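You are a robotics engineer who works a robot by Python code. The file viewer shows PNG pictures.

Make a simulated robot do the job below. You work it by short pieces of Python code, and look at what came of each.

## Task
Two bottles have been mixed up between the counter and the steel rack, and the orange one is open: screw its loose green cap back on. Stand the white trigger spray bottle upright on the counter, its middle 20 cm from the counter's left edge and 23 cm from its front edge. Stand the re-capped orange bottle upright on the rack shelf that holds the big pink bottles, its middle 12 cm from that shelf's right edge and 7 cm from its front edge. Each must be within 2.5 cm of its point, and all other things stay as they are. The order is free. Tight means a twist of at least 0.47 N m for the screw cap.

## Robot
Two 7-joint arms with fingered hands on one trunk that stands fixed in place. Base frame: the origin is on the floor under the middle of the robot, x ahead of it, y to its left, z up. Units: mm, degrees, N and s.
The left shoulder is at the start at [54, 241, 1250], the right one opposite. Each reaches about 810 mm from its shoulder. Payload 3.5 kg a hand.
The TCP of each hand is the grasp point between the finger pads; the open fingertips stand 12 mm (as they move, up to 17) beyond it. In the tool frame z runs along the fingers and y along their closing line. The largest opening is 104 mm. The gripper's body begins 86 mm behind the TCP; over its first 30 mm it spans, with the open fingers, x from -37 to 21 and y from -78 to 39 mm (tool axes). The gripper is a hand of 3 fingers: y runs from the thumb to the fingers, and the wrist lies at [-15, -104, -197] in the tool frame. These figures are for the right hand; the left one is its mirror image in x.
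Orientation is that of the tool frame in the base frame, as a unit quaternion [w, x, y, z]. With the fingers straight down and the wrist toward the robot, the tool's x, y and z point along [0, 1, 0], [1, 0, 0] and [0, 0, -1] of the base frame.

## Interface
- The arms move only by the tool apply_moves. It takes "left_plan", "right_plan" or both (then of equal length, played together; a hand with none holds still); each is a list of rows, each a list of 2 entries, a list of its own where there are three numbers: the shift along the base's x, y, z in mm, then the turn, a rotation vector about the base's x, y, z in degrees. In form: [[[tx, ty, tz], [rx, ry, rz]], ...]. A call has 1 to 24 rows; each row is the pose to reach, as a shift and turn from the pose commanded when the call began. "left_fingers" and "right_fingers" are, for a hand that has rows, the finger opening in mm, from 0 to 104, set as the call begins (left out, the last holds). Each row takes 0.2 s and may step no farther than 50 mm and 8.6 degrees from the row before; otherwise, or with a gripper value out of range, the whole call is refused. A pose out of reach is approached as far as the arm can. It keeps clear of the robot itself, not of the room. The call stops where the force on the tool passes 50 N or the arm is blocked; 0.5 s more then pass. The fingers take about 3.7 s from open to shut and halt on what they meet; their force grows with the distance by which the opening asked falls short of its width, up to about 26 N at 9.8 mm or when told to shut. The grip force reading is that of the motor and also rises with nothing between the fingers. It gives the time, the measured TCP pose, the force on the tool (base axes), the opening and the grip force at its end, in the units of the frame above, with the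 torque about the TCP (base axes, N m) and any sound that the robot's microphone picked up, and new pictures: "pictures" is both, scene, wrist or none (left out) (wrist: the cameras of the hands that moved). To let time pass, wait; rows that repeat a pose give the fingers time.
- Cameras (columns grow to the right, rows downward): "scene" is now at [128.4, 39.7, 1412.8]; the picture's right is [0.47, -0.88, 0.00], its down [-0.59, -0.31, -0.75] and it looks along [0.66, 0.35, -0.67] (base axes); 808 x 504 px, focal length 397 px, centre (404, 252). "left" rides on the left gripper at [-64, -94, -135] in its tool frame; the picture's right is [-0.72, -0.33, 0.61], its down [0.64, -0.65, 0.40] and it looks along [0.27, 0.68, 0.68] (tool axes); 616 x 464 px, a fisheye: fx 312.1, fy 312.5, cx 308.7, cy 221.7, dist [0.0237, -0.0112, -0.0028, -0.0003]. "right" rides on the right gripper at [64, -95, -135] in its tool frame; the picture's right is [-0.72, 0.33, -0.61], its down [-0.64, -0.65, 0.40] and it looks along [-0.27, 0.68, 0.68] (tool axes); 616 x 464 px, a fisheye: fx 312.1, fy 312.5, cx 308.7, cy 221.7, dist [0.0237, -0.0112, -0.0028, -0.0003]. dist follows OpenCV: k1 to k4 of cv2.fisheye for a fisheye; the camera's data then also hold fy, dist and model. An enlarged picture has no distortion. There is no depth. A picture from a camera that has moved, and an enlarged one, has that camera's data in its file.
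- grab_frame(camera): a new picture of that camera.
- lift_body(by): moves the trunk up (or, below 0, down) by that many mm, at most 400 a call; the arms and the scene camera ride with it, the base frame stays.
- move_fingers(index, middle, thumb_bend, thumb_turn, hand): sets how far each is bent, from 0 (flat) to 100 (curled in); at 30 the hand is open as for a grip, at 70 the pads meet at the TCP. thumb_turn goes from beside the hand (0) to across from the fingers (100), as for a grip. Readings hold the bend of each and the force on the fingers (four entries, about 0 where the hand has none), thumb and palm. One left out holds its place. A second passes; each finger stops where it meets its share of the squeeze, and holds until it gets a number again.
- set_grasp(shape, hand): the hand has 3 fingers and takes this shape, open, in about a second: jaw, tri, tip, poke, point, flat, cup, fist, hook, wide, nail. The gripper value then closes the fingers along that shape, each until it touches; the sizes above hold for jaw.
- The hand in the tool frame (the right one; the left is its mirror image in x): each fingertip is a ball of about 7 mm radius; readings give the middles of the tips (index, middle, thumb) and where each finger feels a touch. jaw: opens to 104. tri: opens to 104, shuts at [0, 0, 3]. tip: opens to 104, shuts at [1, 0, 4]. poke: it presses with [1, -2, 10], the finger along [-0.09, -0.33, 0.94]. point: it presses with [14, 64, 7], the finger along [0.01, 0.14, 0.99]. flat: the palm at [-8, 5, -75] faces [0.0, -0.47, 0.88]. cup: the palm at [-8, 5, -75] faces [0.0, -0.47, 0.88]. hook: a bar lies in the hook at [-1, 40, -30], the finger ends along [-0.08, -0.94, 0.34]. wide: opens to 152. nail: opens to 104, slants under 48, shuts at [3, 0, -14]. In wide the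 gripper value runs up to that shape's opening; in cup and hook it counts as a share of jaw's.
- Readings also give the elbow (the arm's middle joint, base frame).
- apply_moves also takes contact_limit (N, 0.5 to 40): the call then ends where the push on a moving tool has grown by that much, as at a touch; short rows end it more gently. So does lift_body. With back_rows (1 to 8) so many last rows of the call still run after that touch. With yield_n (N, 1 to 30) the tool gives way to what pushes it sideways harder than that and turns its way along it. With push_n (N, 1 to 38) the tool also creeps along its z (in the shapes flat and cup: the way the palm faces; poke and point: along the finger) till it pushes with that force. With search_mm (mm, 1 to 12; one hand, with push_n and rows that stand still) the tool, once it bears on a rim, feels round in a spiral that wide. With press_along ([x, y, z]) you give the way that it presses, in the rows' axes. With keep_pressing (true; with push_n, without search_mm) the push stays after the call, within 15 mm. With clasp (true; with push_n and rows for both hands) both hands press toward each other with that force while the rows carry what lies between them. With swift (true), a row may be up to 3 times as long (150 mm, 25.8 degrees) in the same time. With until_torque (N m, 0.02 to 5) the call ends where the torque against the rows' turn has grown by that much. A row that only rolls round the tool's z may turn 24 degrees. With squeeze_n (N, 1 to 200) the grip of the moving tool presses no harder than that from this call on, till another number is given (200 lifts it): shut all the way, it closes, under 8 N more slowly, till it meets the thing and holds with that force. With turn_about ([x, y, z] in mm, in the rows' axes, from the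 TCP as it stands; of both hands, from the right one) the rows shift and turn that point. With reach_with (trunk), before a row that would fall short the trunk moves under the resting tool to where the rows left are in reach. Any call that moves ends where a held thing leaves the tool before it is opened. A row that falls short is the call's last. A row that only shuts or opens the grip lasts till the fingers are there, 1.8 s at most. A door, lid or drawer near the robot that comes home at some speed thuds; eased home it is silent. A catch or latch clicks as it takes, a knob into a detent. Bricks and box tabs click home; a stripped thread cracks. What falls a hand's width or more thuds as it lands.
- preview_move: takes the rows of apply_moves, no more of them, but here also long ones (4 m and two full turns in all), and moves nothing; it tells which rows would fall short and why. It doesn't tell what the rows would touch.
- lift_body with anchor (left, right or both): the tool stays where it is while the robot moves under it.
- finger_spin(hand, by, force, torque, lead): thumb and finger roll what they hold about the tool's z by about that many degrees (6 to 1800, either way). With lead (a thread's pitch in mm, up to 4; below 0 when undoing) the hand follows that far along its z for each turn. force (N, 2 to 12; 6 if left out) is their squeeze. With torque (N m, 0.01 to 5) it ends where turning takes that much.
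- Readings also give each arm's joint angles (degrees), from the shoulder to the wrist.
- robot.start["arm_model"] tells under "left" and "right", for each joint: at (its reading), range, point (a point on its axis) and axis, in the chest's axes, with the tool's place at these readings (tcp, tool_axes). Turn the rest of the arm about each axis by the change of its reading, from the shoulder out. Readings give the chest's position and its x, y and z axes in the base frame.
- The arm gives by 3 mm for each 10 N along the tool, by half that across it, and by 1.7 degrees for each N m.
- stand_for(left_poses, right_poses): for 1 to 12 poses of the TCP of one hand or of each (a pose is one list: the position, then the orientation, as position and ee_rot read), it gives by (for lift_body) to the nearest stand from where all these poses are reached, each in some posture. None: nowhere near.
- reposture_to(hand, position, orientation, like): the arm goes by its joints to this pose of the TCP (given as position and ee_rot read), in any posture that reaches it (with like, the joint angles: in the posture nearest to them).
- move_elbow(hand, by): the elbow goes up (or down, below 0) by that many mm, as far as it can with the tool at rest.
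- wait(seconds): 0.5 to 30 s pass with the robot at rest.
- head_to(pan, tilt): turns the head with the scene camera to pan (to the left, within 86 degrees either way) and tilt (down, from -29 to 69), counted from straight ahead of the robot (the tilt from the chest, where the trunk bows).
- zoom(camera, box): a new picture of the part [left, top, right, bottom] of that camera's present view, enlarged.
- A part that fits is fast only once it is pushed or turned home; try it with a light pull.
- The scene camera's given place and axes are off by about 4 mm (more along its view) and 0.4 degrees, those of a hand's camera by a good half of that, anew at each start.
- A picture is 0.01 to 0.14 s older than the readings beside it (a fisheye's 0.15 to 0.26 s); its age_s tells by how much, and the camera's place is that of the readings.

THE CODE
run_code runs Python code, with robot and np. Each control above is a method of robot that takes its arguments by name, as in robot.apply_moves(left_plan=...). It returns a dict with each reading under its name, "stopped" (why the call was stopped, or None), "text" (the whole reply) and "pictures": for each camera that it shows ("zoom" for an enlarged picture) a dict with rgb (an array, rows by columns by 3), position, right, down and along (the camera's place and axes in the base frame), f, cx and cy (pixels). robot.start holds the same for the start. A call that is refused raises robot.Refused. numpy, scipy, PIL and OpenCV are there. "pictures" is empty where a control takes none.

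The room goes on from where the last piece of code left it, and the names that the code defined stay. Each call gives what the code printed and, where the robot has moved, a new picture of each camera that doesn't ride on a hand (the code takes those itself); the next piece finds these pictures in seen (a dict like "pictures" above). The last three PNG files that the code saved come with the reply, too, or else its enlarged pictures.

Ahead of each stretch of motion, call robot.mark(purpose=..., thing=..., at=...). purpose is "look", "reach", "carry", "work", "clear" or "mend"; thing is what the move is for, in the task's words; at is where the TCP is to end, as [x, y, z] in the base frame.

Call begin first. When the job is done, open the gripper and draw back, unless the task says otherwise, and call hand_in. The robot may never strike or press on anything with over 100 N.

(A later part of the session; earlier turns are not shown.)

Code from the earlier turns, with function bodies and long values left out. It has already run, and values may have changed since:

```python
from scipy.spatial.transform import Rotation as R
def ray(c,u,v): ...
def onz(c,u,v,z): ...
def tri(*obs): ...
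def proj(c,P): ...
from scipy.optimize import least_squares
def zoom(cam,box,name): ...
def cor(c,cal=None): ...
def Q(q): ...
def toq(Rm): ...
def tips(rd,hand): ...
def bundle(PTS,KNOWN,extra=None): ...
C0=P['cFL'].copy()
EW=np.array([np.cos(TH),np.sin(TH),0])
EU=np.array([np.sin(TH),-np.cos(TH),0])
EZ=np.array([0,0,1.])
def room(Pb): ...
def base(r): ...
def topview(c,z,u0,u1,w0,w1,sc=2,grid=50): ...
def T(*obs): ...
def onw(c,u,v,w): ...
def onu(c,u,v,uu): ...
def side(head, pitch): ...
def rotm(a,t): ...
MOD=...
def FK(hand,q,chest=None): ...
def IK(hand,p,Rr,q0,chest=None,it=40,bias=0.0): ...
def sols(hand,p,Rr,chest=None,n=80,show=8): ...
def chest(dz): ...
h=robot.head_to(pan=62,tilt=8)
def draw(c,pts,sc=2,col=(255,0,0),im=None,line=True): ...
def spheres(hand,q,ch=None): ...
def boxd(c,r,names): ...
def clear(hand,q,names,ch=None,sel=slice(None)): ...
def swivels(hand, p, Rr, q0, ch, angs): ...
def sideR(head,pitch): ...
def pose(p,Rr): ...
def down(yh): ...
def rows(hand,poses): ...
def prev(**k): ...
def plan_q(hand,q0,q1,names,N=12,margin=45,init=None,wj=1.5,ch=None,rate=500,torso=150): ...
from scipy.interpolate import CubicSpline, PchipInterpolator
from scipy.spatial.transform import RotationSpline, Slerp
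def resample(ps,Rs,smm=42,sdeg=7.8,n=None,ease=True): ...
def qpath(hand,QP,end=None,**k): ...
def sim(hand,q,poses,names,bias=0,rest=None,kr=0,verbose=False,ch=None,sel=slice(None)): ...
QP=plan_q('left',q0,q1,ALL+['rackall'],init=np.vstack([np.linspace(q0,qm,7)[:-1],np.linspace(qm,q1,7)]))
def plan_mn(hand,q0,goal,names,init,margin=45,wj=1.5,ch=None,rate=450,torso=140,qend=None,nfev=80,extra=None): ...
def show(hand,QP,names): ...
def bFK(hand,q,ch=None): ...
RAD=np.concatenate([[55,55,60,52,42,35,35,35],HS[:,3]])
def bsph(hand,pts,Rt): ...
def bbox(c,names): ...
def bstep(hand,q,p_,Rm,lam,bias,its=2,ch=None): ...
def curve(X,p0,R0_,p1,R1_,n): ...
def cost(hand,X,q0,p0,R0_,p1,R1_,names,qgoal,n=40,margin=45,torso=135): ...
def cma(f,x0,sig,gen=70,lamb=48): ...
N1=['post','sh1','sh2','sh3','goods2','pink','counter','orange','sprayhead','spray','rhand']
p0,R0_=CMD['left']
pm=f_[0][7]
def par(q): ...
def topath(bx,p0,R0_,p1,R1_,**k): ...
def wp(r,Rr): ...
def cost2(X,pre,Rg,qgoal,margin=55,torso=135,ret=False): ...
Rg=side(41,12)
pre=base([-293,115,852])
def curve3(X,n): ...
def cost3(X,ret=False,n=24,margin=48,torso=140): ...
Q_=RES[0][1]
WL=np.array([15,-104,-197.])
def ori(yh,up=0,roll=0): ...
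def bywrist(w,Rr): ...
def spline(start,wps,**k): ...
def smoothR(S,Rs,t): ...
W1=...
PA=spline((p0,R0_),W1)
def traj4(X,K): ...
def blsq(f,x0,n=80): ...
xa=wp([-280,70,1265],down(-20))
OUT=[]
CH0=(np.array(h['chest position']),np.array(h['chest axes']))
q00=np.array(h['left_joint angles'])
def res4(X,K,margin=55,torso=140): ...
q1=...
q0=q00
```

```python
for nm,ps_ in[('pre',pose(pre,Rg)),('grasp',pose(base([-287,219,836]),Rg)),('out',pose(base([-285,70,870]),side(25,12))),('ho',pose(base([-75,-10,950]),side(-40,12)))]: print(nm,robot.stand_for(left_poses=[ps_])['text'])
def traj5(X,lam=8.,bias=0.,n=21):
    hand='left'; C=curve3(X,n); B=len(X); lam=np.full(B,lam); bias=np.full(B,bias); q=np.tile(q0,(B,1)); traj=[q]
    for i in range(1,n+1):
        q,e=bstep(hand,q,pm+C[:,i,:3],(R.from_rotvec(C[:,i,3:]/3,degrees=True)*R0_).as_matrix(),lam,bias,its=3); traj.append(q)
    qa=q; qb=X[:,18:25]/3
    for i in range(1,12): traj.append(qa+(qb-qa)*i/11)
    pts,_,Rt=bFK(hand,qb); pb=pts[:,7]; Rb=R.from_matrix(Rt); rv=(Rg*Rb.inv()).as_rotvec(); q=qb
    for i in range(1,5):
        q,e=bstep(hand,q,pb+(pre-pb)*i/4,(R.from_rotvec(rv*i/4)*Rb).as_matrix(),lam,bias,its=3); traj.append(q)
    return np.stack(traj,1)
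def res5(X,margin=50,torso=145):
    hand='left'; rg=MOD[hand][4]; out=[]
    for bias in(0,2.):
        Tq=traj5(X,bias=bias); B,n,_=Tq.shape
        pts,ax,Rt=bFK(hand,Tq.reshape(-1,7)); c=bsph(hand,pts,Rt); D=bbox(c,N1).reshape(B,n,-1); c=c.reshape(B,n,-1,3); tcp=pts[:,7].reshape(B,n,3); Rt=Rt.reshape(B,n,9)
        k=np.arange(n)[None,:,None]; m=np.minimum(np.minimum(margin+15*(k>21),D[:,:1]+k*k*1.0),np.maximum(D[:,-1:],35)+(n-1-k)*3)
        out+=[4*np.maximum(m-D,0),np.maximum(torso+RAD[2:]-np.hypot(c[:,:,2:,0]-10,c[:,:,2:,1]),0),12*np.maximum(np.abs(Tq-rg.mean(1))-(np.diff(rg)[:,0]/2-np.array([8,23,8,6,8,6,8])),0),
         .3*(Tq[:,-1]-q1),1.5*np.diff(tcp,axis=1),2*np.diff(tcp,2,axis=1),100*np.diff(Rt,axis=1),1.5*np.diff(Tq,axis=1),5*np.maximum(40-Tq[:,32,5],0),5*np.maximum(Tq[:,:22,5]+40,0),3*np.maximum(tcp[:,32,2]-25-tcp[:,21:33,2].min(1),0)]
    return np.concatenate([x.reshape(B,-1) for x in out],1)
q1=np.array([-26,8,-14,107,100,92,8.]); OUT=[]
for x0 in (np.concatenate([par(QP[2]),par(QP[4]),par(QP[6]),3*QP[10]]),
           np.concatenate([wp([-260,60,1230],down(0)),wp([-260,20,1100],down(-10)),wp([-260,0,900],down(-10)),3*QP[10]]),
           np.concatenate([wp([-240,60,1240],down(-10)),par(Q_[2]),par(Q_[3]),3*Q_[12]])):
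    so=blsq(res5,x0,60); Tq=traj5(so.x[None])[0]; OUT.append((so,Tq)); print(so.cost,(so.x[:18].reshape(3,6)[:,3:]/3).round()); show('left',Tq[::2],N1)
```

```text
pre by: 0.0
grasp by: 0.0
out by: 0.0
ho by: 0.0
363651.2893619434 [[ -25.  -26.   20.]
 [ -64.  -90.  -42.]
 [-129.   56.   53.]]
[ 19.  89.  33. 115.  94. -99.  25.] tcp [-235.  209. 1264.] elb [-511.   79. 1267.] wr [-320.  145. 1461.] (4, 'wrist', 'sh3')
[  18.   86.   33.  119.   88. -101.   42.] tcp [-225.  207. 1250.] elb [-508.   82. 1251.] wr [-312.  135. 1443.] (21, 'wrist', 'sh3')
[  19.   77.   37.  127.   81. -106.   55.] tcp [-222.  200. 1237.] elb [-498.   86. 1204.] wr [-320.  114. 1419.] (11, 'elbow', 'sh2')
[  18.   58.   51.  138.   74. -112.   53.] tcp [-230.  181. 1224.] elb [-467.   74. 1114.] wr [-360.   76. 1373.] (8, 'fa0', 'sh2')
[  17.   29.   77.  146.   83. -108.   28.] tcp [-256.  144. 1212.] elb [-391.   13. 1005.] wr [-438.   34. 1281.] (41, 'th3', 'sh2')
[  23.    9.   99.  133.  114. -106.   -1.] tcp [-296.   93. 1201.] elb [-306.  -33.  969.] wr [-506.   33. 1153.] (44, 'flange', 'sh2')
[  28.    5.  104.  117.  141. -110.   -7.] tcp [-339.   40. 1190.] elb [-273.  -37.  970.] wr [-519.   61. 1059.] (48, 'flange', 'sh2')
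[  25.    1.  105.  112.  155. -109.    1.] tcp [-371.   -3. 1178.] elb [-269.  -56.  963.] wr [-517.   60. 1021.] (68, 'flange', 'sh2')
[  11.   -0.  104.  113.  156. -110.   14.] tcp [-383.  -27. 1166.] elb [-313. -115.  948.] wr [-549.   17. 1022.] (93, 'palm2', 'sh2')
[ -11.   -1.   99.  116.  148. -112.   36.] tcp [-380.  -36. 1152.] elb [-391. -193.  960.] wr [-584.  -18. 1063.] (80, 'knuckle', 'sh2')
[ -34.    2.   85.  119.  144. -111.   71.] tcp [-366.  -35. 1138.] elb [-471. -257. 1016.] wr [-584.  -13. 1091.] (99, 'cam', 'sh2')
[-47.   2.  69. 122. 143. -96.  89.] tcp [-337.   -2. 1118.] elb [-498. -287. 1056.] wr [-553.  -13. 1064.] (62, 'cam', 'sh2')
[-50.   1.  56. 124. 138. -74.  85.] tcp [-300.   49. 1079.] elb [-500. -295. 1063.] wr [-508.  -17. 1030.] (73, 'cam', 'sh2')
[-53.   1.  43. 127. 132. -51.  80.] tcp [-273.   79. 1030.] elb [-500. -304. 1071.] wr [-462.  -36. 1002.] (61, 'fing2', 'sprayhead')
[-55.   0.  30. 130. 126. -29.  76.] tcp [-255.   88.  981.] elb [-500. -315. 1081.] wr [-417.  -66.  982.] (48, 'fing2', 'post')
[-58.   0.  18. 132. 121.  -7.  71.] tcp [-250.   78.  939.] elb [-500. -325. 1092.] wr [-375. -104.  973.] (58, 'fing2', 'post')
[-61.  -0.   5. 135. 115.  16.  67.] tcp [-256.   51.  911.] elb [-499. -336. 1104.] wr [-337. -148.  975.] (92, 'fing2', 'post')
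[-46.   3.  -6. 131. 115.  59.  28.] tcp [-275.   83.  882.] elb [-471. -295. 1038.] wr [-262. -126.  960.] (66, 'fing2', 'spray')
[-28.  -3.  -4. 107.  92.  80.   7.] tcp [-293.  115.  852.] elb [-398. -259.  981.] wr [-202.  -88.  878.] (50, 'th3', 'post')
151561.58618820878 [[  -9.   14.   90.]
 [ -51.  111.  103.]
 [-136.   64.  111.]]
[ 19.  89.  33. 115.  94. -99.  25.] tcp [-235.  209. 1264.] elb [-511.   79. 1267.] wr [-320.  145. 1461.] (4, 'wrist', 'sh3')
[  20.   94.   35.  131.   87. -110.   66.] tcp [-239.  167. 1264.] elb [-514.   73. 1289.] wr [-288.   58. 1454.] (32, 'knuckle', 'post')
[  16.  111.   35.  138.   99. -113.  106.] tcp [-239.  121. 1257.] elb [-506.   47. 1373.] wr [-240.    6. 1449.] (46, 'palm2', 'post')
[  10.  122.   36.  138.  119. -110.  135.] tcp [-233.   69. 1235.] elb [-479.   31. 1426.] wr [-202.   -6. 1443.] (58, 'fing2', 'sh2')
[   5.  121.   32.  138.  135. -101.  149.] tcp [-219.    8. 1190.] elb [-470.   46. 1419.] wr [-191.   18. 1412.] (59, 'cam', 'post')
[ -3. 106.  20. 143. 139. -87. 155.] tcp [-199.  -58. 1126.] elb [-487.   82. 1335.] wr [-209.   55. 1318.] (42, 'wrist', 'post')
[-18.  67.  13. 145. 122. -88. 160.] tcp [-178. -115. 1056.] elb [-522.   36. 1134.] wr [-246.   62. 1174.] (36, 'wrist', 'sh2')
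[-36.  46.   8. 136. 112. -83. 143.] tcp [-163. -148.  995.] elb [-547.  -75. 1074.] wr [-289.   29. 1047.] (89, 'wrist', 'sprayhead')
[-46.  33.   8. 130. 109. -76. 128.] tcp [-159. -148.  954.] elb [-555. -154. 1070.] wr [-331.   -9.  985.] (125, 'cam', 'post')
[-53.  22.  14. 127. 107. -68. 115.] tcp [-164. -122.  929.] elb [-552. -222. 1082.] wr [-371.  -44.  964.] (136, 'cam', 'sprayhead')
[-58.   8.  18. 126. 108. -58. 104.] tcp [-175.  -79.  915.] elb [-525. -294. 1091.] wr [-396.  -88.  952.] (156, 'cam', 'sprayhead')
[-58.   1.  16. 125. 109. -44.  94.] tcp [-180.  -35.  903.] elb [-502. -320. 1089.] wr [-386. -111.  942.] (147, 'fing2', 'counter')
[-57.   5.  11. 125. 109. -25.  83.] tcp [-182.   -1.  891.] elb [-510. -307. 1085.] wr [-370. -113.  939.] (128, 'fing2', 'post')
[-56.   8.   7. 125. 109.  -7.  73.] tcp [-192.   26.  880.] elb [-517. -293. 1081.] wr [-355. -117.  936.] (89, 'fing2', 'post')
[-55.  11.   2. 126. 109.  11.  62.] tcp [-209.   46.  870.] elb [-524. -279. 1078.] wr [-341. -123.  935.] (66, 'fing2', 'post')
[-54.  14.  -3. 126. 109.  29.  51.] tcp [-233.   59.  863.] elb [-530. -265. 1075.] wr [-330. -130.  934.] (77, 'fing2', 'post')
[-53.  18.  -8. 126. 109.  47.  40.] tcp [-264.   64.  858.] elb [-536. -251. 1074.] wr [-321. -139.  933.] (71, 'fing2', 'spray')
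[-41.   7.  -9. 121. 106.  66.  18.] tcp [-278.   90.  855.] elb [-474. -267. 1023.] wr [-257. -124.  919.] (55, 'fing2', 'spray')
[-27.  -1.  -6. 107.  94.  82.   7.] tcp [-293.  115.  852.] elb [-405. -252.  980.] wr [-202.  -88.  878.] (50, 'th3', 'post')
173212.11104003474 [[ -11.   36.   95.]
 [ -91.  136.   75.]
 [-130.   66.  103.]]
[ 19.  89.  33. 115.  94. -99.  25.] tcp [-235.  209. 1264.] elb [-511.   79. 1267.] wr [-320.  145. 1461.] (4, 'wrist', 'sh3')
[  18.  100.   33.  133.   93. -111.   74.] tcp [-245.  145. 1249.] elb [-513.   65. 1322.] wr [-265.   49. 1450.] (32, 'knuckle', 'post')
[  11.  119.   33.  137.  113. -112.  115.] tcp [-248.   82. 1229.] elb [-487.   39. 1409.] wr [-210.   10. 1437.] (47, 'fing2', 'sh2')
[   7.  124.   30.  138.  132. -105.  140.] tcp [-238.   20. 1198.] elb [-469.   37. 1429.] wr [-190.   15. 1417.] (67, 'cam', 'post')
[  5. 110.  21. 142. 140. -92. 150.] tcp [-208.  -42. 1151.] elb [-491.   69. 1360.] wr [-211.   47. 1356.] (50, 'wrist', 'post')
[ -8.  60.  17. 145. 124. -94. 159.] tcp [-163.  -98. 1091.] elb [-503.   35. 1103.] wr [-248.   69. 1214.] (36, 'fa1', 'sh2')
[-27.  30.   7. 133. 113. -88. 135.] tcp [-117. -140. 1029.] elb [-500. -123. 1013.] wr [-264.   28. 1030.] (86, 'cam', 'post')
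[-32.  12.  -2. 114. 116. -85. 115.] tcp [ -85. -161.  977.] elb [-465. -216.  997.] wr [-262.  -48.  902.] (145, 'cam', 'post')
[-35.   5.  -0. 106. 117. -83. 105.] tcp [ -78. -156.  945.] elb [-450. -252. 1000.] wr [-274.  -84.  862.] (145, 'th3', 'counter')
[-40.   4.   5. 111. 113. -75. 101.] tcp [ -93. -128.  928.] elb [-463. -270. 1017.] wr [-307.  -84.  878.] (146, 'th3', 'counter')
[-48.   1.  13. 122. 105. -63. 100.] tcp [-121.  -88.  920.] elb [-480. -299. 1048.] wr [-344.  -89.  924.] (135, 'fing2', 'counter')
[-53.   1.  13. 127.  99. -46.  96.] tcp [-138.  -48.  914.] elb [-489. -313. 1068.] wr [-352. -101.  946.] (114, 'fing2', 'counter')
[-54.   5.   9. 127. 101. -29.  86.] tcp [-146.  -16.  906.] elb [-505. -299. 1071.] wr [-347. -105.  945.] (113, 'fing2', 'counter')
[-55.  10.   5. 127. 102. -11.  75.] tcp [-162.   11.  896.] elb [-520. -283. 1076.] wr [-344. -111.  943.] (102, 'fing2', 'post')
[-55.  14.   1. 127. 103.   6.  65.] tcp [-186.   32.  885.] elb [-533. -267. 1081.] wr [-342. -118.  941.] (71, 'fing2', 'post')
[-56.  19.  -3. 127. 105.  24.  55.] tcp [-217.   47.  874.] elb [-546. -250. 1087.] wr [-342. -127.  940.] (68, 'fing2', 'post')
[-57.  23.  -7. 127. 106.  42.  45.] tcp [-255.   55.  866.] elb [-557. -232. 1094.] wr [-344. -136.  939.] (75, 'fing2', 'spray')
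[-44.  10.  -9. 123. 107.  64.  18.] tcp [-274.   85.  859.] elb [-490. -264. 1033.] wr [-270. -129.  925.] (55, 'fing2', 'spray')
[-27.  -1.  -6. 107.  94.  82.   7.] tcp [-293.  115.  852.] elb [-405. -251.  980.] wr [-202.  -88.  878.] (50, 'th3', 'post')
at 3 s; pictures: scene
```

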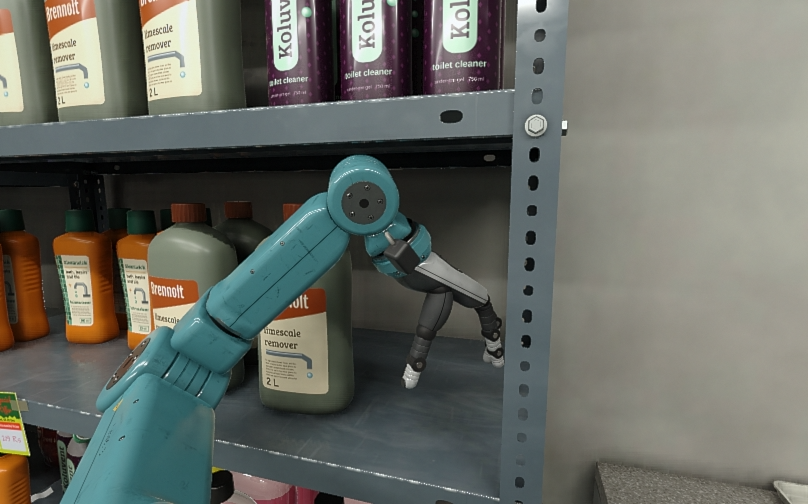

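```python
def res4(X,K,margin=55,torso=145):
    hand='left'; rg=MOD[hand][4]; Tq=traj4(X,K); B,n,_=Tq.shape
    pts,ax,Rt=bFK(hand,Tq.reshape(-1,7)); c=bsph(hand,pts,Rt); D=bbox(c,N1).reshape(B,n,-1); c=c.reshape(B,n,-1,3); tcp=pts[:,7].reshape(B,n,3); Rt=Rt.reshape(B,n,9)
    k=np.arange(n)[None,:,None]; m=np.minimum(np.minimum(margin-10*(RAD>50),D[:,:1]+k*k*1.0),np.maximum(D[:,-1:],35)+(n-1-k)*3)
    ln=lambda A: np.sqrt(np.linalg.norm(np.diff(A,axis=1),axis=2)+1)
    r=[4*np.maximum(m-D,0),np.maximum(torso+RAD[2:]-np.hypot(c[:,:,2:,0]-10,c[:,:,2:,1]),0),12*np.maximum(np.abs(Tq-rg.mean(1))-(np.diff(rg)[:,0]/2-np.array([9,24,8,7,8,6,8])),0),
       .5*(Tq[:,-1]-q1),7*ln(tcp),3*ln(pts[:,5].reshape(B,n,3)),5*ln(100*Rt),6*ln(Tq),5*np.maximum(40-Tq[:,30,5],0),3*np.maximum(tcp[:,30,2]-25-tcp[:,6:31,2].min(1),0),.5*X[:,3:6]]
    return np.concatenate([x.reshape(B,-1) for x in r],1)
OUT=[]; xa=wp([-285,110,1255],down(0))
for K,x0 in[(2,np.concatenate([xa,3*np.array([-45,45,85,135,115,-100,20]),3*QP[10]])),(2,np.concatenate([xa,3*np.array([-55,10,75,132,120,-90,0]),3*QP[10]])),(2,np.concatenate([xa,3*np.array([-50,40,40,137,110,-90,20]),3*QP[10]]))]:
    so=blsq(lambda X:res4(X,K),x0,150); Tq=traj4(so.x[None],K)[0]; OUT.append((so,Tq)); print(K,so.cost,so.x[3:6]/3); show('left',Tq[::2],N1)
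```

```text
2 94099.43701636943 [  0.445 -55.444  15.074]
[ 19.  89.  33. 115.  94. -99.  25.] tcp [-235.  209. 1264.] elb [-511.   79. 1267.] wr [-320.  145. 1461.] (4, 'wrist', 'sh3')
[  34.   86.   49.  128.   98. -112.   39.] tcp [-269.  128. 1344.] elb [-513.   77. 1257.] wr [-385.   15. 1498.] (41, 'fing2', 'post')
[  46.   97.   60.  129.  106. -112.   51.] tcp [-303.   48. 1425.] elb [-541.   40. 1305.] wr [-436. -106. 1520.] (58, 'fing1', 'sh3')
[  53.  112.   68.  123.  106. -110.   57.] tcp [-337.  -33. 1506.] elb [-569.  -24. 1349.] wr [-469. -212. 1532.] (129, 'fing2', 'sh3')
[  34.   97.   71.  125.  114. -109.   57.] tcp [-288.   23. 1431.] elb [-537.   44. 1310.] wr [-446.  -97. 1534.] (74, 'fing1', 'sh3')
[  16.   83.   74.  127.  121. -109.   56.] tcp [-264.   43. 1343.] elb [-519.   72. 1239.] wr [-425.    3. 1493.] (45, 'elbow', 'sh2')
[  -2.   68.   77.  130.  128. -109.   56.] tcp [-265.   31. 1262.] elb [-521.   52. 1162.] wr [-417.   71. 1421.] (31, 'elbow', 'sh2')
[ -21.   53.   81.  132.  136. -109.   56.] tcp [-284.   -5. 1203.] elb [-540.  -12. 1105.] wr [-430.   97. 1338.] (64, 'fa1', 'sh2')
[ -39.   39.   84.  135.  143. -109.   55.] tcp [-312.  -54. 1174.] elb [-566. -107. 1092.] wr [-461.   83. 1269.] (76, 'wrist', 'sh2')
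[ -58.   24.   87.  137.  150. -108.   55.] tcp [-335. -104. 1176.] elb [-582. -210. 1128.] wr [-500.   37. 1232.] (81, 'wrist', 'sh2')
[-57.  24.  69. 137. 142. -84.  55.] tcp [-266.  -44. 1150.] elb [-578. -207. 1119.] wr [-470.   47. 1165.] (50, 'wrist', 'sh2')
[-57.  24.  51. 137. 133. -60.  55.] tcp [-212.    6. 1105.] elb [-574. -208. 1111.] wr [-434.   34. 1100.] (53, 'cam', 'sh2')
[-57.  25.  32. 137. 125. -36.  55.] tcp [-174.   34. 1048.] elb [-569. -211. 1104.] wr [-396.    0. 1046.] (52, 'fing1', 'post')
[-57.  25.  14. 137. 116. -12.  56.] tcp [-154.   36.  993.] elb [-565. -216. 1099.] wr [-359.  -51. 1007.] (59, 'fing2', 'post')
[-57.  25.  -4. 137. 108.  13.  56.] tcp [-149.   14.  950.] elb [-562. -223. 1096.] wr [-328. -115.  986.] (82, 'fing2', 'post')
[-57.  25. -22. 137.  99.  37.  56.] tcp [-162.  -25.  929.] elb [-559. -231. 1096.] wr [-305. -186.  986.] (124, 'fing2', 'post')
[-47.  10. -17. 133. 108.  63.  20.] tcp [-227.   45.  891.] elb [-498. -275. 1047.] wr [-253. -163.  968.] (89, 'fing2', 'sprayhead')
[-27.   0.  -7. 107.  94.  83.   7.] tcp [-293.  115.  852.] elb [-407. -249.  980.] wr [-202.  -88.  878.] (50, 'th3', 'post')
2 84423.85777607533 [-23.65   -9.578 100.311]
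[ 19.  89.  33. 115.  94. -99.  25.] tcp [-235.  209. 1264.] elb [-511.   79. 1267.] wr [-320.  145. 1461.] (4, 'wrist', 'sh3')
[  21.   92.   36.  129.   90. -109.   70.] tcp [-233.  165. 1266.] elb [-513.   75. 1281.] wr [-297.   68. 1458.] (37, 'knuckle', 'post')
[  19.  106.   36.  137.  101. -113.  117.] tcp [-231.  121. 1269.] elb [-514.   51. 1353.] wr [-258.    8. 1460.] (54, 'th0', 'post')
[  17.  124.   37.  137.  121. -110.  160.] tcp [-229.   77. 1271.] elb [-492.   12. 1431.] wr [-218.  -29. 1468.] (69, 'cam', 'post')
[   5.  106.   45.  137.  124. -110.  131.] tcp [-216.   38. 1221.] elb [-497.   67. 1353.] wr [-236.   18. 1443.] (54, 'fing2', 'sh2')
[  -8.   89.   54.  137.  128. -109.  103.] tcp [-227.    3. 1192.] elb [-511.   79. 1263.] wr [-269.   64. 1403.] (52, 'knuckle', 'post')
[ -20.   72.   62.  137.  131. -108.   74.] tcp [-253.  -22. 1172.] elb [-533.   46. 1180.] wr [-316.   98. 1350.] (38, 'elbow', 'sh2')
[ -33.   55.   71.  137.  135. -107.   46.] tcp [-287.  -42. 1152.] elb [-557.  -25. 1123.] wr [-378.  106. 1293.] (66, 'fa2', 'sh2')
[ -45.   37.   79.  137.  139. -107.   18.] tcp [-323.  -65. 1132.] elb [-575. -123. 1103.] wr [-447.   80. 1247.] (60, 'wrist', 'sh2')
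[ -57.   20.   88.  137.  142. -106.  -11.] tcp [-358.  -94. 1119.] elb [-574. -228. 1123.] wr [-513.   24. 1229.] (91, 'wrist', 'sh2')
[-57.  17.  72. 135. 129. -82. -29.] tcp [-308.  -24. 1058.] elb [-564. -242. 1112.] wr [-502.   27. 1157.] (70, 'wrist', 'sh2')
[-57.  14.  56. 133. 116. -58. -46.] tcp [-284.   32.  981.] elb [-553. -258. 1103.] wr [-480.   12. 1086.] (71, 'fing1', 'sprayhead')
[-57.  11.  39. 131. 103. -35. -64.] tcp [-276.   63.  905.] elb [-539. -275. 1095.] wr [-447.  -21. 1023.] (52, 'fing1', 'sprayhead')
[-57.   7.  23. 129.  90. -11. -82.] tcp [-274.   66.  850.] elb [-524. -293. 1090.] wr [-403.  -69.  973.] (52, 'fing2', 'post')
[-58.   4.   7. 127.  77.  13. -99.] tcp [-268.   47.  832.] elb [-508. -311. 1087.] wr [-353. -128.  942.] (61, 'fing2', 'post')
[ -58.    1.   -9.  125.   63.   37. -117.] tcp [-254.   11.  857.] elb [-491. -330. 1086.] wr [-300. -194.  934.] (90, 'fing2', 'post')
[-40.   6. -13. 106.  66.  75. -43.] tcp [-274.   63.  855.] elb [-468. -268. 1020.] wr [-269. -161.  855.] (56, 'fing2', 'sprayhead')
[-28.  -2.  -5. 107.  93.  81.   7.] tcp [-293.  115.  852.] elb [-401. -255.  980.] wr [-202.  -88.  878.] (50, 'th3', 'post')
2 84619.40204841875 [-22.353  -8.181 100.748]
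[ 19.  89.  33. 115.  94. -99.  25.] tcp [-235.  209. 1264.] elb [-511.   79. 1267.] wr [-320.  145. 1461.] (4, 'wrist', 'sh3')
[  21.   92.   35.  129.   90. -109.   70.] tcp [-234.  164. 1264.] elb [-513.   75. 1282.] wr [-295.   68. 1457.] (36, 'knuckle', 'post')
[  19.  107.   36.  137.  101. -113.  117.] tcp [-232.  120. 1265.] elb [-513.   51. 1355.] wr [-256.   10. 1458.] (54, 'th0', 'post')
[  16.  123.   36.  137.  121. -110.  159.] tcp [-230.   76. 1266.] elb [-491.   14. 1431.] wr [-216.  -25. 1464.] (66, 'cam', 'post')
[   4.  106.   45.  137.  125. -110.  128.] tcp [-219.   34. 1216.] elb [-497.   68. 1351.] wr [-235.   21. 1439.] (54, 'fing2', 'sh2')
[  -8.   89.   53.  137.  128. -109.   96.] tcp [-232.   -1. 1189.] elb [-511.   79. 1260.] wr [-268.   67. 1398.] (52, 'knuckle', 'post')
[ -20.   71.   62.  137.  132. -108.   64.] tcp [-259.  -24. 1167.] elb [-533.   45. 1177.] wr [-315.  100. 1345.] (39, 'elbow', 'sh2')
[ -33.   54.   70.  137.  135. -107.   32.] tcp [-293.  -43. 1144.] elb [-557.  -28. 1120.] wr [-378.  107. 1287.] (65, 'fa3', 'sh2')
[ -45.   36.   78.  137.  139. -106.    1.] tcp [-326.  -64. 1121.] elb [-574. -127. 1101.] wr [-448.   80. 1241.] (55, 'wrist', 'sh2')
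[ -57.   19.   87.  137.  142. -106.  -31.] tcp [-359.  -89. 1105.] elb [-572. -233. 1121.] wr [-515.   21. 1222.] (90, 'wrist', 'sh2')
[-57.  17.  71. 135. 129. -82. -44.] tcp [-310.  -19. 1048.] elb [-564. -243. 1112.] wr [-502.   27. 1153.] (70, 'wrist', 'sh2')
[-57.  14.  55. 133. 116. -58. -57.] tcp [-286.   38.  974.] elb [-554. -255. 1103.] wr [-479.   14. 1084.] (76, 'fing1', 'sprayhead')
[-57.  12.  39. 130. 103. -34. -71.] tcp [-279.   68.  900.] elb [-543. -268. 1096.] wr [-447.  -16. 1021.] (54, 'fing1', 'sprayhead')
[-57.  10.  23. 128.  90. -10. -84.] tcp [-277.   70.  845.] elb [-531. -283. 1091.] wr [-406.  -63.  971.] (51, 'fing2', 'post')
[-57.   7.   7. 126.  77.  13. -97.] tcp [-270.   49.  826.] elb [-519. -298. 1087.] wr [-361. -122.  938.] (61, 'fing2', 'post')
[ -58.    5.   -9.  124.   64.   37. -110.] tcp [-257.   11.  846.] elb [-506. -314. 1087.] wr [-313. -190.  926.] (90, 'fing2', 'post')
[-41.   8. -13. 105.  66.  75. -39.] tcp [-275.   63.  849.] elb [-473. -263. 1021.] wr [-277. -160.  850.] (55, 'fing2', 'sprayhead')
[-28.  -2.  -5. 107.  93.  81.   7.] tcp [-293.  115.  852.] elb [-402. -255.  980.] wr [-202.  -88.  878.] (50, 'th3', 'post')
at 3 s; pictures: none, as the robot has not moved
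```

```python
def traj6(X,K,ns):
    hand='left'; B=len(X); traj=[np.tile(q0,(B,1))]; lam=np.full(B,8.); bias=np.zeros(B)
    for k in range(K):
        qa=traj[-1]; qb=X[:,7*k:7+7*k]/3
        for i in range(1,ns[k]+1): traj.append(qa+(qb-qa)*i/ns[k])
    pts,_,Rt=bFK(hand,qb); pb=pts[:,7]; Rb=R.from_matrix(Rt); rv=(Rg*Rb.inv()).as_rotvec(); q=qb
    for i in range(1,5):
        q,e=bstep(hand,q,pb+(pre-pb)*i/4,(R.from_rotvec(rv*i/4)*Rb).as_matrix(),lam,bias,its=3); traj.append(q)
    return np.stack(traj,1)
def res6(X,K,ns,margin=55,torso=145):
    hand='left'; rg=MOD[hand][4]; Tq=traj6(X,K,ns); B,n,_=Tq.shape
    pts,ax,Rt=bFK(hand,Tq.reshape(-1,7)); c=bsph(hand,pts,Rt); D=bbox(c,N1).reshape(B,n,-1); c=c.reshape(B,n,-1,3); tcp=pts[:,7].reshape(B,n,3); Rt=Rt.reshape(B,n,9)
    k=np.arange(n)[None,:,None]; m=np.minimum(np.minimum(margin-10*(RAD>50),D[:,:1]+k*k*1.0),np.maximum(D[:,-1:],35)+(n-1-k)*3)
    ln=lambda A: np.sqrt(np.linalg.norm(np.diff(A,axis=1),axis=2)+1)
    r=[4*np.maximum(m-D,0),np.maximum(torso+RAD[2:]-np.hypot(c[:,:,2:,0]-10,c[:,:,2:,1]),0),12*np.maximum(np.abs(Tq-rg.mean(1))-(np.diff(rg)[:,0]/2-np.array([10,24,10,10,10,10,10])),0),
       .5*(Tq[:,-1]-q1),7*ln(tcp),3*ln(pts[:,5].reshape(B,n,3)),5*ln(100*Rt),6*ln(Tq),5*np.maximum(45-Tq[:,-5,5],0),3*np.maximum(tcp[:,-5,2]-25-tcp[:,:-4,2].min(1),0),.3*(Tq[:,:,6]-15)]
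    return np.concatenate([x.reshape(B,-1) for x in r],1)
OUT=[]
for K,ns,x0 in[(2,[16,12],3*np.concatenate([[-55,15,90,132,120,-90,0],QP[10]])),(2,[12,16],3*np.concatenate([[-45,50,90,132,110,-100,10],QP[10]])),(3,[10,10,10],3*np.concatenate([[-35,60,95,130,105,-100,20],QP[5],QP[10]]))]:
    so=blsq(lambda X:res6(X,K,ns),x0,150); Tq=traj6(so.x[None],K,ns)[0]; OUT.append((so,Tq)); print(K,so.cost); show('left',Tq[::2],N1)
```

```text
2 191952.71722137174
[ 19.  89.  33. 115.  94. -99.  25.] tcp [-235.  209. 1264.] elb [-511.   79. 1267.] wr [-320.  145. 1461.] (4, 'wrist', 'sh3')
[  11.   82.   48.  117.   95. -100.   21.] tcp [-236.  194. 1262.] elb [-510.   79. 1228.] wr [-347.  139. 1448.] (16, 'wrist', 'sh3')
[   2.   74.   62.  120.   97. -101.   17.] tcp [-254.  183. 1258.] elb [-514.   68. 1189.] wr [-387.  129. 1430.] (19, 'elbow', 'sh2')
[  -6.   66.   76.  123.   99. -102.   14.] tcp [-286.  173. 1251.] elb [-523.   45. 1152.] wr [-432.  112. 1409.] (33, 'fa0', 'sh2')
[ -14.   58.   90.  125.  101. -104.   10.] tcp [-328.  160. 1240.] elb [-535.   11. 1122.] wr [-479.   84. 1387.] (46, 'palm2', 'goods2')
[ -22.   50.  105.  128.  102. -105.    6.] tcp [-377.  140. 1229.] elb [-548.  -32. 1101.] wr [-519.   41. 1369.] (42, 'knuckle', 'goods2')
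[ -30.   43.  119.  131.  104. -106.    2.] tcp [-427.  110. 1221.] elb [-561.  -84. 1090.] wr [-548.  -15. 1361.] (54, 'fing2', 'goods2')
[ -38.   35.  133.  133.  106. -107.   -1.] tcp [-475.   69. 1220.] elb [-570. -141. 1092.] wr [-559.  -79. 1365.] (70, 'fing2', 'sh2')
[ -46.   27.  147.  136.  108. -108.   -5.] tcp [-514.   20. 1231.] elb [-573. -199. 1106.] wr [-548. -144. 1380.] (100, 'fing2', 'sh2')
[-47.  23. 135. 124.  78. -86. -16.] tcp [-652.   87. 1247.] elb [-567. -211. 1100.] wr [-612. -105. 1355.] (74, 'fing2', 'goods2')
[-47.  19. 123. 112.  49. -64. -27.] tcp [-809.   81. 1215.] elb [-559. -224. 1093.] wr [-670.  -72. 1300.] (72, 'fing2', 'sh2')
[-48.  16. 111. 100.  19. -42. -38.] tcp [-916.   33. 1177.] elb [-550. -237. 1086.] wr [-715.  -55. 1221.] (50, 'fing2', 'sh2')
[-48.  12.  99.  89. -10. -20. -49.] tcp [-951.   14. 1135.] elb [-540. -251. 1079.] wr [-741.  -62. 1125.] (52, 'fing1', 'sh2')
[-48.   8.  86.  77. -40.   1. -60.] tcp [-926.   36. 1029.] elb [-527. -266. 1073.] wr [-746.  -97. 1027.] (114, 'fing2', 'pink')
[-49.   4.  74.  65. -69.  23. -71.] tcp [-842.    6.  836.] elb [-513. -281. 1067.] wr [-730. -157.  939.] (130, 'fing2', 'sh1')
[ -59.    1.   22.  113.  -61.  -52. -116.] tcp [-569.   57.  850.] elb [-504. -322. 1093.] wr [-446. -121.  908.] (102, 'fing2', 'sh1')
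[ -28.   -4.   -3.  107.  -89.  -78. -173.] tcp [-293.  115.  852.] elb [-393. -264.  981.] wr [-202.  -87.  878.] (50, 'th3', 'post')
2 207755.80503999043
[ 19.  89.  33. 115.  94. -99.  25.] tcp [-235.  209. 1264.] elb [-511.   79. 1267.] wr [-320.  145. 1461.] (4, 'wrist', 'sh3')
[   6.   79.   52.  118.  100. -101.   42.] tcp [-226.  170. 1257.] elb [-511.   76. 1211.] wr [-357.  141. 1436.] (21, 'fing2', 'post')
[  -6.   68.   71.  122.  106. -103.   59.] tcp [-248.  141. 1254.] elb [-522.   49. 1159.] wr [-413.  128. 1404.] (29, 'fing2', 'post')
[ -19.   57.   90.  125.  112. -105.   76.] tcp [-290.  116. 1251.] elb [-542.   -1. 1120.] wr [-475.   93. 1375.] (43, 'palm2', 'goods2')
[ -31.   46.  109.  129.  119. -107.   94.] tcp [-341.   86. 1248.] elb [-563.  -69. 1101.] wr [-527.   32. 1360.] (39, 'fing2', 'sh2')
[ -44.   35.  128.  132.  125. -109.  111.] tcp [-388.   47. 1251.] elb [-579. -147. 1109.] wr [-552.  -49. 1369.] (60, 'fing2', 'sh2')
[ -56.   24.  147.  136.  131. -111.  128.] tcp [-420.    2. 1263.] elb [-583. -228. 1142.] wr [-536. -132. 1401.] (117, 'fing2', 'sh2')
[-56.  20. 127. 136. 132. -98. 120.] tcp [-386.   30. 1237.] elb [-577. -237. 1134.] wr [-549.  -67. 1355.] (79, 'fing2', 'sh2')
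[-57.  17. 107. 135. 133. -86. 111.] tcp [-354.   53. 1207.] elb [-569. -247. 1124.] wr [-550.  -20. 1287.] (56, 'fing2', 'sh2')
[-57.  13.  87. 135. 134. -73. 103.] tcp [-326.   71. 1172.] elb [-558. -260. 1113.] wr [-536.    4. 1206.] (43, 'fing2', 'sh2')
[-57.  10.  67. 135. 135. -61.  95.] tcp [-296.   80. 1129.] elb [-544. -275. 1103.] wr [-506.    2. 1122.] (34, 'cam', 'sh2')
[-57.   6.  47. 135. 136. -48.  86.] tcp [-262.   77. 1080.] elb [-528. -293. 1094.] wr [-459.  -25. 1049.] (56, 'fing2', 'post')
[-57.   2.  26. 134. 137. -36.  78.] tcp [-219.   57. 1029.] elb [-509. -312. 1088.] wr [-398.  -72.  995.] (62, 'fing2', 'post')
[-58.  -1.   6. 134. 138. -23.  70.] tcp [-163.   15.  986.] elb [-489. -332. 1086.] wr [-330. -133.  970.] (110, 'fing2', 'post')
[-58.  -5. -14. 134. 139. -11.  61.] tcp [-97. -48. 964.] elb [-468. -352. 1089.] wr [-262. -198.  976.] (64, 'fing2', 'counter')
[-49.   3. -16. 142. 126.  55.  30.] tcp [-195.   33.  908.] elb [-476. -305. 1049.] wr [-240. -159. 1014.] (90, 'fing2', 'post')
[-27.  -1.  -6. 107.  94.  82.   7.] tcp [-293.  115.  852.] elb [-405. -252.  980.] wr [-202.  -88.  878.] (50, 'th3', 'post')
3 81031.50157520703
[ 19.  89.  33. 115.  94. -99.  25.] tcp [-235.  209. 1264.] elb [-511.   79. 1267.] wr [-320.  145. 1461.] (4, 'wrist', 'sh3')
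[   4.   86.   54.  118.   94. -100.   28.] tcp [-238.  195. 1276.] elb [-514.   77. 1249.] wr [-340.  126. 1463.] (4, 'wrist', 'sh3')
[ -11.   82.   75.  121.   94. -102.   31.] tcp [-255.  184. 1287.] elb [-524.   67. 1233.] wr [-368.  103. 1463.] (16, 'wrist', 'sh3')
[ -26.   78.   96.  125.   94. -103.   35.] tcp [-283.  173. 1299.] elb [-539.   49. 1222.] wr [-399.   75. 1463.] (37, 'wrist', 'sh3')
[ -41.   74.  117.  128.   95. -104.   38.] tcp [-316.  159. 1314.] elb [-557.   26. 1220.] wr [-424.   37. 1466.] (59, 'palm2', 'goods2')
[ -56.   71.  138.  131.   95. -106.   41.] tcp [-347.  141. 1333.] elb [-575.   -1. 1229.] wr [-438.   -8. 1473.] (51, 'fing1', 'goods2')
[ -56.   57.  131.  130.  107. -105.   23.] tcp [-388.  112. 1265.] elb [-596.  -61. 1196.] wr [-479.    7. 1441.] (54, 'fing1', 'goods2')
[ -56.   43.  124.  128.  119. -104.    4.] tcp [-415.   68. 1212.] elb [-601. -126. 1166.] wr [-525.   10. 1398.] (47, 'fing2', 'sh2')
[ -56.   29.  117.  127.  130. -103.  -14.] tcp [-426.   19. 1175.] elb [-590. -192. 1141.] wr [-568.   -4. 1347.] (76, 'fing2', 'sh2')
[ -56.   15.  110.  126.  142. -102.  -33.] tcp [-424.  -27. 1156.] elb [-563. -257. 1122.] wr [-604.  -36. 1288.] (127, 'fing1', 'sh2')
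[ -56.    1.  103.  124.  154. -101.  -51.] tcp [-416.  -64. 1152.] elb [-522. -316. 1111.] wr [-626.  -83. 1226.] (172, 'fing2', 'sh2')
[-56.   1.  81. 122. 135. -73. -61.] tcp [-413.   45. 1051.] elb [-519. -312. 1102.] wr [-602.  -46. 1129.] (53, 'fing1', 'sh2')
[-56.   1.  59. 120. 116. -45. -72.] tcp [-411.   92.  919.] elb [-514. -311. 1093.] wr [-550.  -39. 1035.] (53, 'fing2', 'pink')
[-56.   1.  37. 118.  97. -16. -82.] tcp [-396.   84.  813.] elb [-507. -313. 1087.] wr [-479.  -66.  956.] (51, 'fing2', 'spray')
[-57.   1.  15. 116.  78.  12. -92.] tcp [-354.   48.  771.] elb [-499. -318. 1083.] wr [-400. -125.  906.] (60, 'fing2', 'sh1')
[ -57.    1.   -7.  114.   59.   40. -103.] tcp [-286.   -6.  801.] elb [-492. -325. 1082.] wr [-325. -207.  890.] (114, 'fing2', 'post')
[-42.   5. -10. 101.  66.  73. -37.] tcp [-290.   55.  827.] elb [-467. -276. 1023.] wr [-286. -169.  838.] (66, 'fing2', 'sprayhead')
[-28.  -4.  -3. 107.  92.  79.   7.] tcp [-293.  115.  852.] elb [-394. -263.  981.] wr [-202.  -88.  878.] (50, 'th3', 'post')
at 3 s; pictures: none, as the robot has not moved
```

```python
MG=np.array([30,30,30,32,40,45,45,45]+[50]*13,float)
def res4(X,K,torso=145):
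    hand='left'; rg=MOD[hand][4]; Tq=traj4(X,K); B,n,_=Tq.shape
    pts,ax,Rt=bFK(hand,Tq.reshape(-1,7)); c=bsph(hand,pts,Rt); D=bbox(c,N1).reshape(B,n,-1); c=c.reshape(B,n,-1,3); tcp=pts[:,7].reshape(B,n,3); Rt=Rt.reshape(B,n,9)
    k=np.arange(n)[None,:,None]; m=np.minimum(np.minimum(MG,D[:,:1]+k*k*1.0),np.maximum(D[:,-1:],35)+(n-1-k)*3)
    r=[6*np.maximum(m-D,0),np.maximum(torso+RAD[2:]-np.hypot(c[:,:,2:,0]-10,c[:,:,2:,1]),0),20*np.maximum(np.abs(Tq-rg.mean(1))-(np.diff(rg)[:,0]/2-np.array([9,22,8,7,8,6,8])),0),
       .5*(Tq[:,-1]-q1),np.diff(tcp,axis=1),.5*np.diff(pts[:,5].reshape(B,n,3),axis=1),100*np.diff(Rt,axis=1),1.5*np.diff(Tq,axis=1),400*(Rt[:,30]-Rt[:,-1]),3*np.maximum(tcp[:,30,2]-20-tcp[:,6:31,2].min(1),0),.4*X[:,3:6],2*np.maximum(X[:,2],0),.3*(Tq[:,:,6]-20)]
    return np.concatenate([x.reshape(B,-1) for x in r],1)
OUT=[]; xa=wp([-270,90,1255],down(40))
for K,x0 in[(2,np.concatenate([xa,3*np.array([-55,10,75,132,120,-90,30]),3*np.array([-45,3,-15,112,85,85,8])])),(2,np.concatenate([xa,3*np.array([-50,20,20,137,110,-50,30]),3*np.array([-45,3,-15,112,85,85,8])])),(1,np.concatenate([xa,3*np.array([-50,10,-20,125,85,70,8])]))]:
    so=blsq(lambda X:res4(X,K),x0,150); Tq=traj4(so.x[None],K)[0]; OUT.append((so,Tq)); print(K,so.cost,so.x[3:6]/3); show('left',Tq[::2],N1)
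```

```text
2 95752.2430435421 [-25.577  -4.011 101.9  ]
[ 19.  89.  33. 115.  94. -99.  25.] tcp [-235.  209. 1264.] elb [-511.   79. 1267.] wr [-320.  145. 1461.] (4, 'wrist', 'sh3')
[  20.   93.   35.  129.   92. -109.   71.] tcp [-232.  159. 1263.] elb [-514.   74. 1285.] wr [-294.   69. 1459.] (34, 'knuckle', 'post')
[  19.  107.   36.  136.  105. -112.  119.] tcp [-229.  110. 1263.] elb [-513.   50. 1356.] wr [-257.   10. 1461.] (57, 'th0', 'post')
[  18.  123.   36.  137.  125. -108.  161.] tcp [-226.   61. 1263.] elb [-496.   12. 1428.] wr [-221.  -28. 1469.] (70, 'cam', 'post')
[   5.  102.   45.  137.  127. -109.  139.] tcp [-210.   31. 1219.] elb [-503.   71. 1332.] wr [-248.   28. 1440.] (61, 'cam', 'post')
[  -7.   81.   54.  137.  128. -109.  117.] tcp [-217.    5. 1191.] elb [-517.   72. 1223.] wr [-291.   80. 1388.] (33, 'elbow', 'sh2')
[ -20.   61.   63.  136.  130. -109.   96.] tcp [-241.  -13. 1167.] elb [-536.   16. 1129.] wr [-351.  109. 1318.] (43, 'fa1', 'sh2')
[ -33.   40.   72.  136.  131. -109.   74.] tcp [-279.  -34. 1140.] elb [-551.  -87. 1075.] wr [-426.   97. 1246.] (49, 'wrist', 'sh2')
[ -45.   19.   81.  136.  133. -109.   52.] tcp [-322.  -68. 1117.] elb [-548. -210. 1071.] wr [-504.   36. 1196.] (66, 'wrist', 'sh2')
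[ -58.   -2.   90.  136.  134. -109.   30.] tcp [-364. -118. 1105.] elb [-515. -327. 1114.] wr [-564.  -62. 1190.] (161, 'wrist', 'sh2')
[-58.  -2.  73. 131. 126. -77.  30.] tcp [-336.   -5. 1062.] elb [-511. -324. 1105.] wr [-550.  -47. 1114.] (96, 'knuckle', 'sh2')
[-58.  -1.  55. 127. 118. -45.  31.] tcp [-340.   78.  990.] elb [-507. -323. 1098.] wr [-517.  -50. 1038.] (43, 'fing2', 'sprayhead')
[-58.  -1.  38. 123. 109. -13.  31.] tcp [-358.  110.  907.] elb [-501. -324. 1091.] wr [-470.  -73.  971.] (39, 'fing2', 'pink')
[-57.  -1.  20. 118. 101.  19.  32.] tcp [-375.   89.  841.] elb [-495. -326. 1087.] wr [-414. -117.  919.] (64, 'fing2', 'sh1')
[-57.  -1.   3. 114.  92.  52.  32.] tcp [-383.   31.  818.] elb [-489. -331. 1085.] wr [-357. -180.  889.] (99, 'fing2', 'sh1')
[-57.  -0. -15. 110.  84.  84.  33.] tcp [-381.  -49.  845.] elb [-483. -336. 1085.] wr [-306. -256.  883.] (195, 'fing2', 'sh1')
[-44.  -2. -10. 112.  89.  81.  18.] tcp [-337.   33.  848.] elb [-448. -307. 1030.] wr [-254. -172.  881.] (133, 'fing2', 'sh1')
[-28.  -2.  -5. 107.  93.  80.   7.] tcp [-293.  115.  852.] elb [-400. -257.  981.] wr [-202.  -88.  878.] (50, 'th3', 'post')
2 94520.54438205413 [-23.21   -2.441 101.783]
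[ 19.  89.  33. 115.  94. -99.  25.] tcp [-235.  209. 1264.] elb [-511.   79. 1267.] wr [-320.  145. 1461.] (4, 'wrist', 'sh3')
[  20.   93.   35.  129.   92. -109.   71.] tcp [-233.  157. 1263.] elb [-514.   73. 1288.] wr [-292.   67. 1459.] (34, 'knuckle', 'post')
[  19.  108.   36.  136.  106. -112.  119.] tcp [-231.  106. 1262.] elb [-512.   48. 1361.] wr [-254.    9. 1461.] (57, 'palm2', 'post')
[  18.  124.   36.  137.  127. -109.  160.] tcp [-229.   55. 1261.] elb [-494.    9. 1432.] wr [-218.  -29. 1468.] (72, 'cam', 'post')
[   5.  103.   44.  137.  128. -109.  141.] tcp [-211.   29. 1217.] elb [-502.   70. 1337.] wr [-244.   26. 1438.] (61, 'cam', 'post')
[  -7.   82.   53.  137.  128. -109.  123.] tcp [-215.    6. 1188.] elb [-516.   73. 1227.] wr [-287.   78. 1387.] (35, 'elbow', 'sh2')
[ -20.   61.   62.  137.  129. -109.  104.] tcp [-236.  -12. 1162.] elb [-536.   17. 1131.] wr [-346.  107. 1317.] (42, 'fa1', 'sh2')
[ -33.   40.   71.  137.  130. -109.   85.] tcp [-270.  -31. 1136.] elb [-551.  -85. 1075.] wr [-419.   95. 1245.] (50, 'wrist', 'sh2')
[ -45.   19.   80.  137.  130. -109.   66.] tcp [-312.  -62. 1112.] elb [-548. -209. 1070.] wr [-495.   36. 1195.] (65, 'wrist', 'sh2')
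[ -58.   -2.   89.  137.  131. -109.   48.] tcp [-355. -110. 1099.] elb [-514. -326. 1113.] wr [-555.  -60. 1187.] (158, 'wrist', 'sh2')
[-58.  -2.  71. 132. 123. -77.  46.] tcp [-332.    1. 1057.] elb [-511. -323. 1104.] wr [-544.  -45. 1112.] (105, 'fing2', 'sprayhead')
[-58.  -1.  54. 127. 115. -45.  44.] tcp [-341.   83.  987.] elb [-507. -322. 1097.] wr [-515.  -49. 1036.] (44, 'fing2', 'sprayhead')
[-57.  -1.  37. 122. 108. -13.  42.] tcp [-365.  112.  904.] elb [-501. -323. 1091.] wr [-472.  -73.  968.] (41, 'fing2', 'pink')
[-57.  -1.  20. 117. 100.  19.  40.] tcp [-386.   89.  837.] elb [-495. -325. 1087.] wr [-420. -118.  914.] (57, 'fing2', 'sh1')
[-57.  -0.   3. 112.  92.  52.  38.] tcp [-397.   29.  811.] elb [-489. -329. 1084.] wr [-366. -182.  881.] (98, 'fing2', 'sh1')
[-57.  -0. -14. 107.  84.  84.  36.] tcp [-395.  -52.  835.] elb [-484. -334. 1084.] wr [-318. -259.  872.] (195, 'fing2', 'sh1')
[-44.  -2.  -9. 111.  89.  81.  20.] tcp [-344.   31.  844.] elb [-450. -307. 1031.] wr [-260. -173.  875.] (131, 'fing2', 'sh1')
[-28.  -2.  -5. 107.  93.  80.   7.] tcp [-293.  115.  852.] elb [-399. -257.  981.] wr [-202.  -88.  878.] (50, 'th3', 'post')
1 312728.38872807333 [ 6.725 14.641 91.835]
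[ 19.  89.  33. 115.  94. -99.  25.] tcp [-235.  209. 1264.] elb [-511.   79. 1267.] wr [-320.  145. 1461.] (4, 'wrist', 'sh3')
[  18.   96.   33.  132.   93. -112.   67.] tcp [-248.  147. 1241.] elb [-513.   71. 1302.] wr [-273.   60. 1445.] (30, 'knuckle', 'post')
[  12.  114.   32.  140.  109. -114.  110.] tcp [-260.   86. 1218.] elb [-497.   47. 1387.] wr [-222.    9. 1425.] (36, 'fing2', 'sh2')
[   7.  129.   29.  143.  130. -109.  144.] tcp [-273.   24. 1195.] elb [-458.   24. 1450.] wr [-186.  -11. 1398.] (73, 'fing2', 'sh2')
[  2. 120.  23. 143. 125. -91. 133.] tcp [-217.    8. 1136.] elb [-467.   59. 1406.] wr [-193.   31. 1357.] (48, 'knuckle', 'sh2')
[ -4. 111.  16. 142. 120. -73. 122.] tcp [-162.  -13. 1098.] elb [-477.   81. 1357.] wr [-202.   61. 1305.] (34, 'wrist', 'post')
[-10. 102.   9. 142. 115. -54. 111.] tcp [-114.  -30. 1077.] elb [-489.   91. 1305.] wr [-215.   76. 1245.] (24, 'wrist', 'post')
[-15.  93.   3. 142. 110. -36. 100.] tcp [ -77.  -37. 1067.] elb [-502.   87. 1253.] wr [-231.   75. 1184.] (25, 'wrist', 'sh2')
[-21.  83.  -4. 141. 106. -18.  89.] tcp [ -54.  -33. 1060.] elb [-517.   69. 1204.] wr [-248.   57. 1125.] (18, 'fa1', 'sh2')
[-27.  74. -10. 141. 101.   1.  78.] tcp [ -48.  -22. 1053.] elb [-531.   40. 1161.] wr [-266.   24. 1073.] (43, 'elbow', 'sh2')
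[-32.  65. -17. 140.  96.  19.  67.] tcp [ -60.   -7. 1042.] elb [-545.   -0. 1127.] wr [-283.  -23. 1032.] (51, 'fing2', 'orange')
[-38.  56. -24. 140.  91.  37.  56.] tcp [ -89.    4. 1027.] elb [-557.  -49. 1102.] wr [-296.  -79. 1005.] (68, 'knuckle', 'post')
[-44.  47. -30. 139.  86.  55.  45.] tcp [-135.    5. 1011.] elb [-564. -103. 1089.] wr [-304. -140.  993.] (67, 'fing2', 'post')
[-49.  38. -37. 139.  81.  74.  34.] tcp [-194.   -7.  998.] elb [-567. -161. 1087.] wr [-305. -201.  996.] (92, 'fing2', 'post')
[-55.  29. -43. 138.  76.  92.  23.] tcp [-261.  -39.  991.] elb [-563. -219. 1096.] wr [-298. -258. 1013.] (151, 'fing2', 'sprayhead')
[-61.  20. -50. 138.  71. 110.  12.] tcp [-327.  -91.  998.] elb [-552. -274. 1115.] wr [-283. -307. 1041.] (235, 'fing2', 'sprayhead')
[-43.  18. -31. 129.  93. 105.   8.] tcp [-310.   12.  925.] elb [-509. -235. 1037.] wr [-242. -198.  960.] (139, 'fing2', 'sprayhead')
[-24.  16. -20. 107. 106. 100.  10.] tcp [-293.  115.  852.] elb [-445. -181.  980.] wr [-202.  -88.  878.] (50, 'th3', 'post')
at 3 s; pictures: none, as the robot has not moved
```

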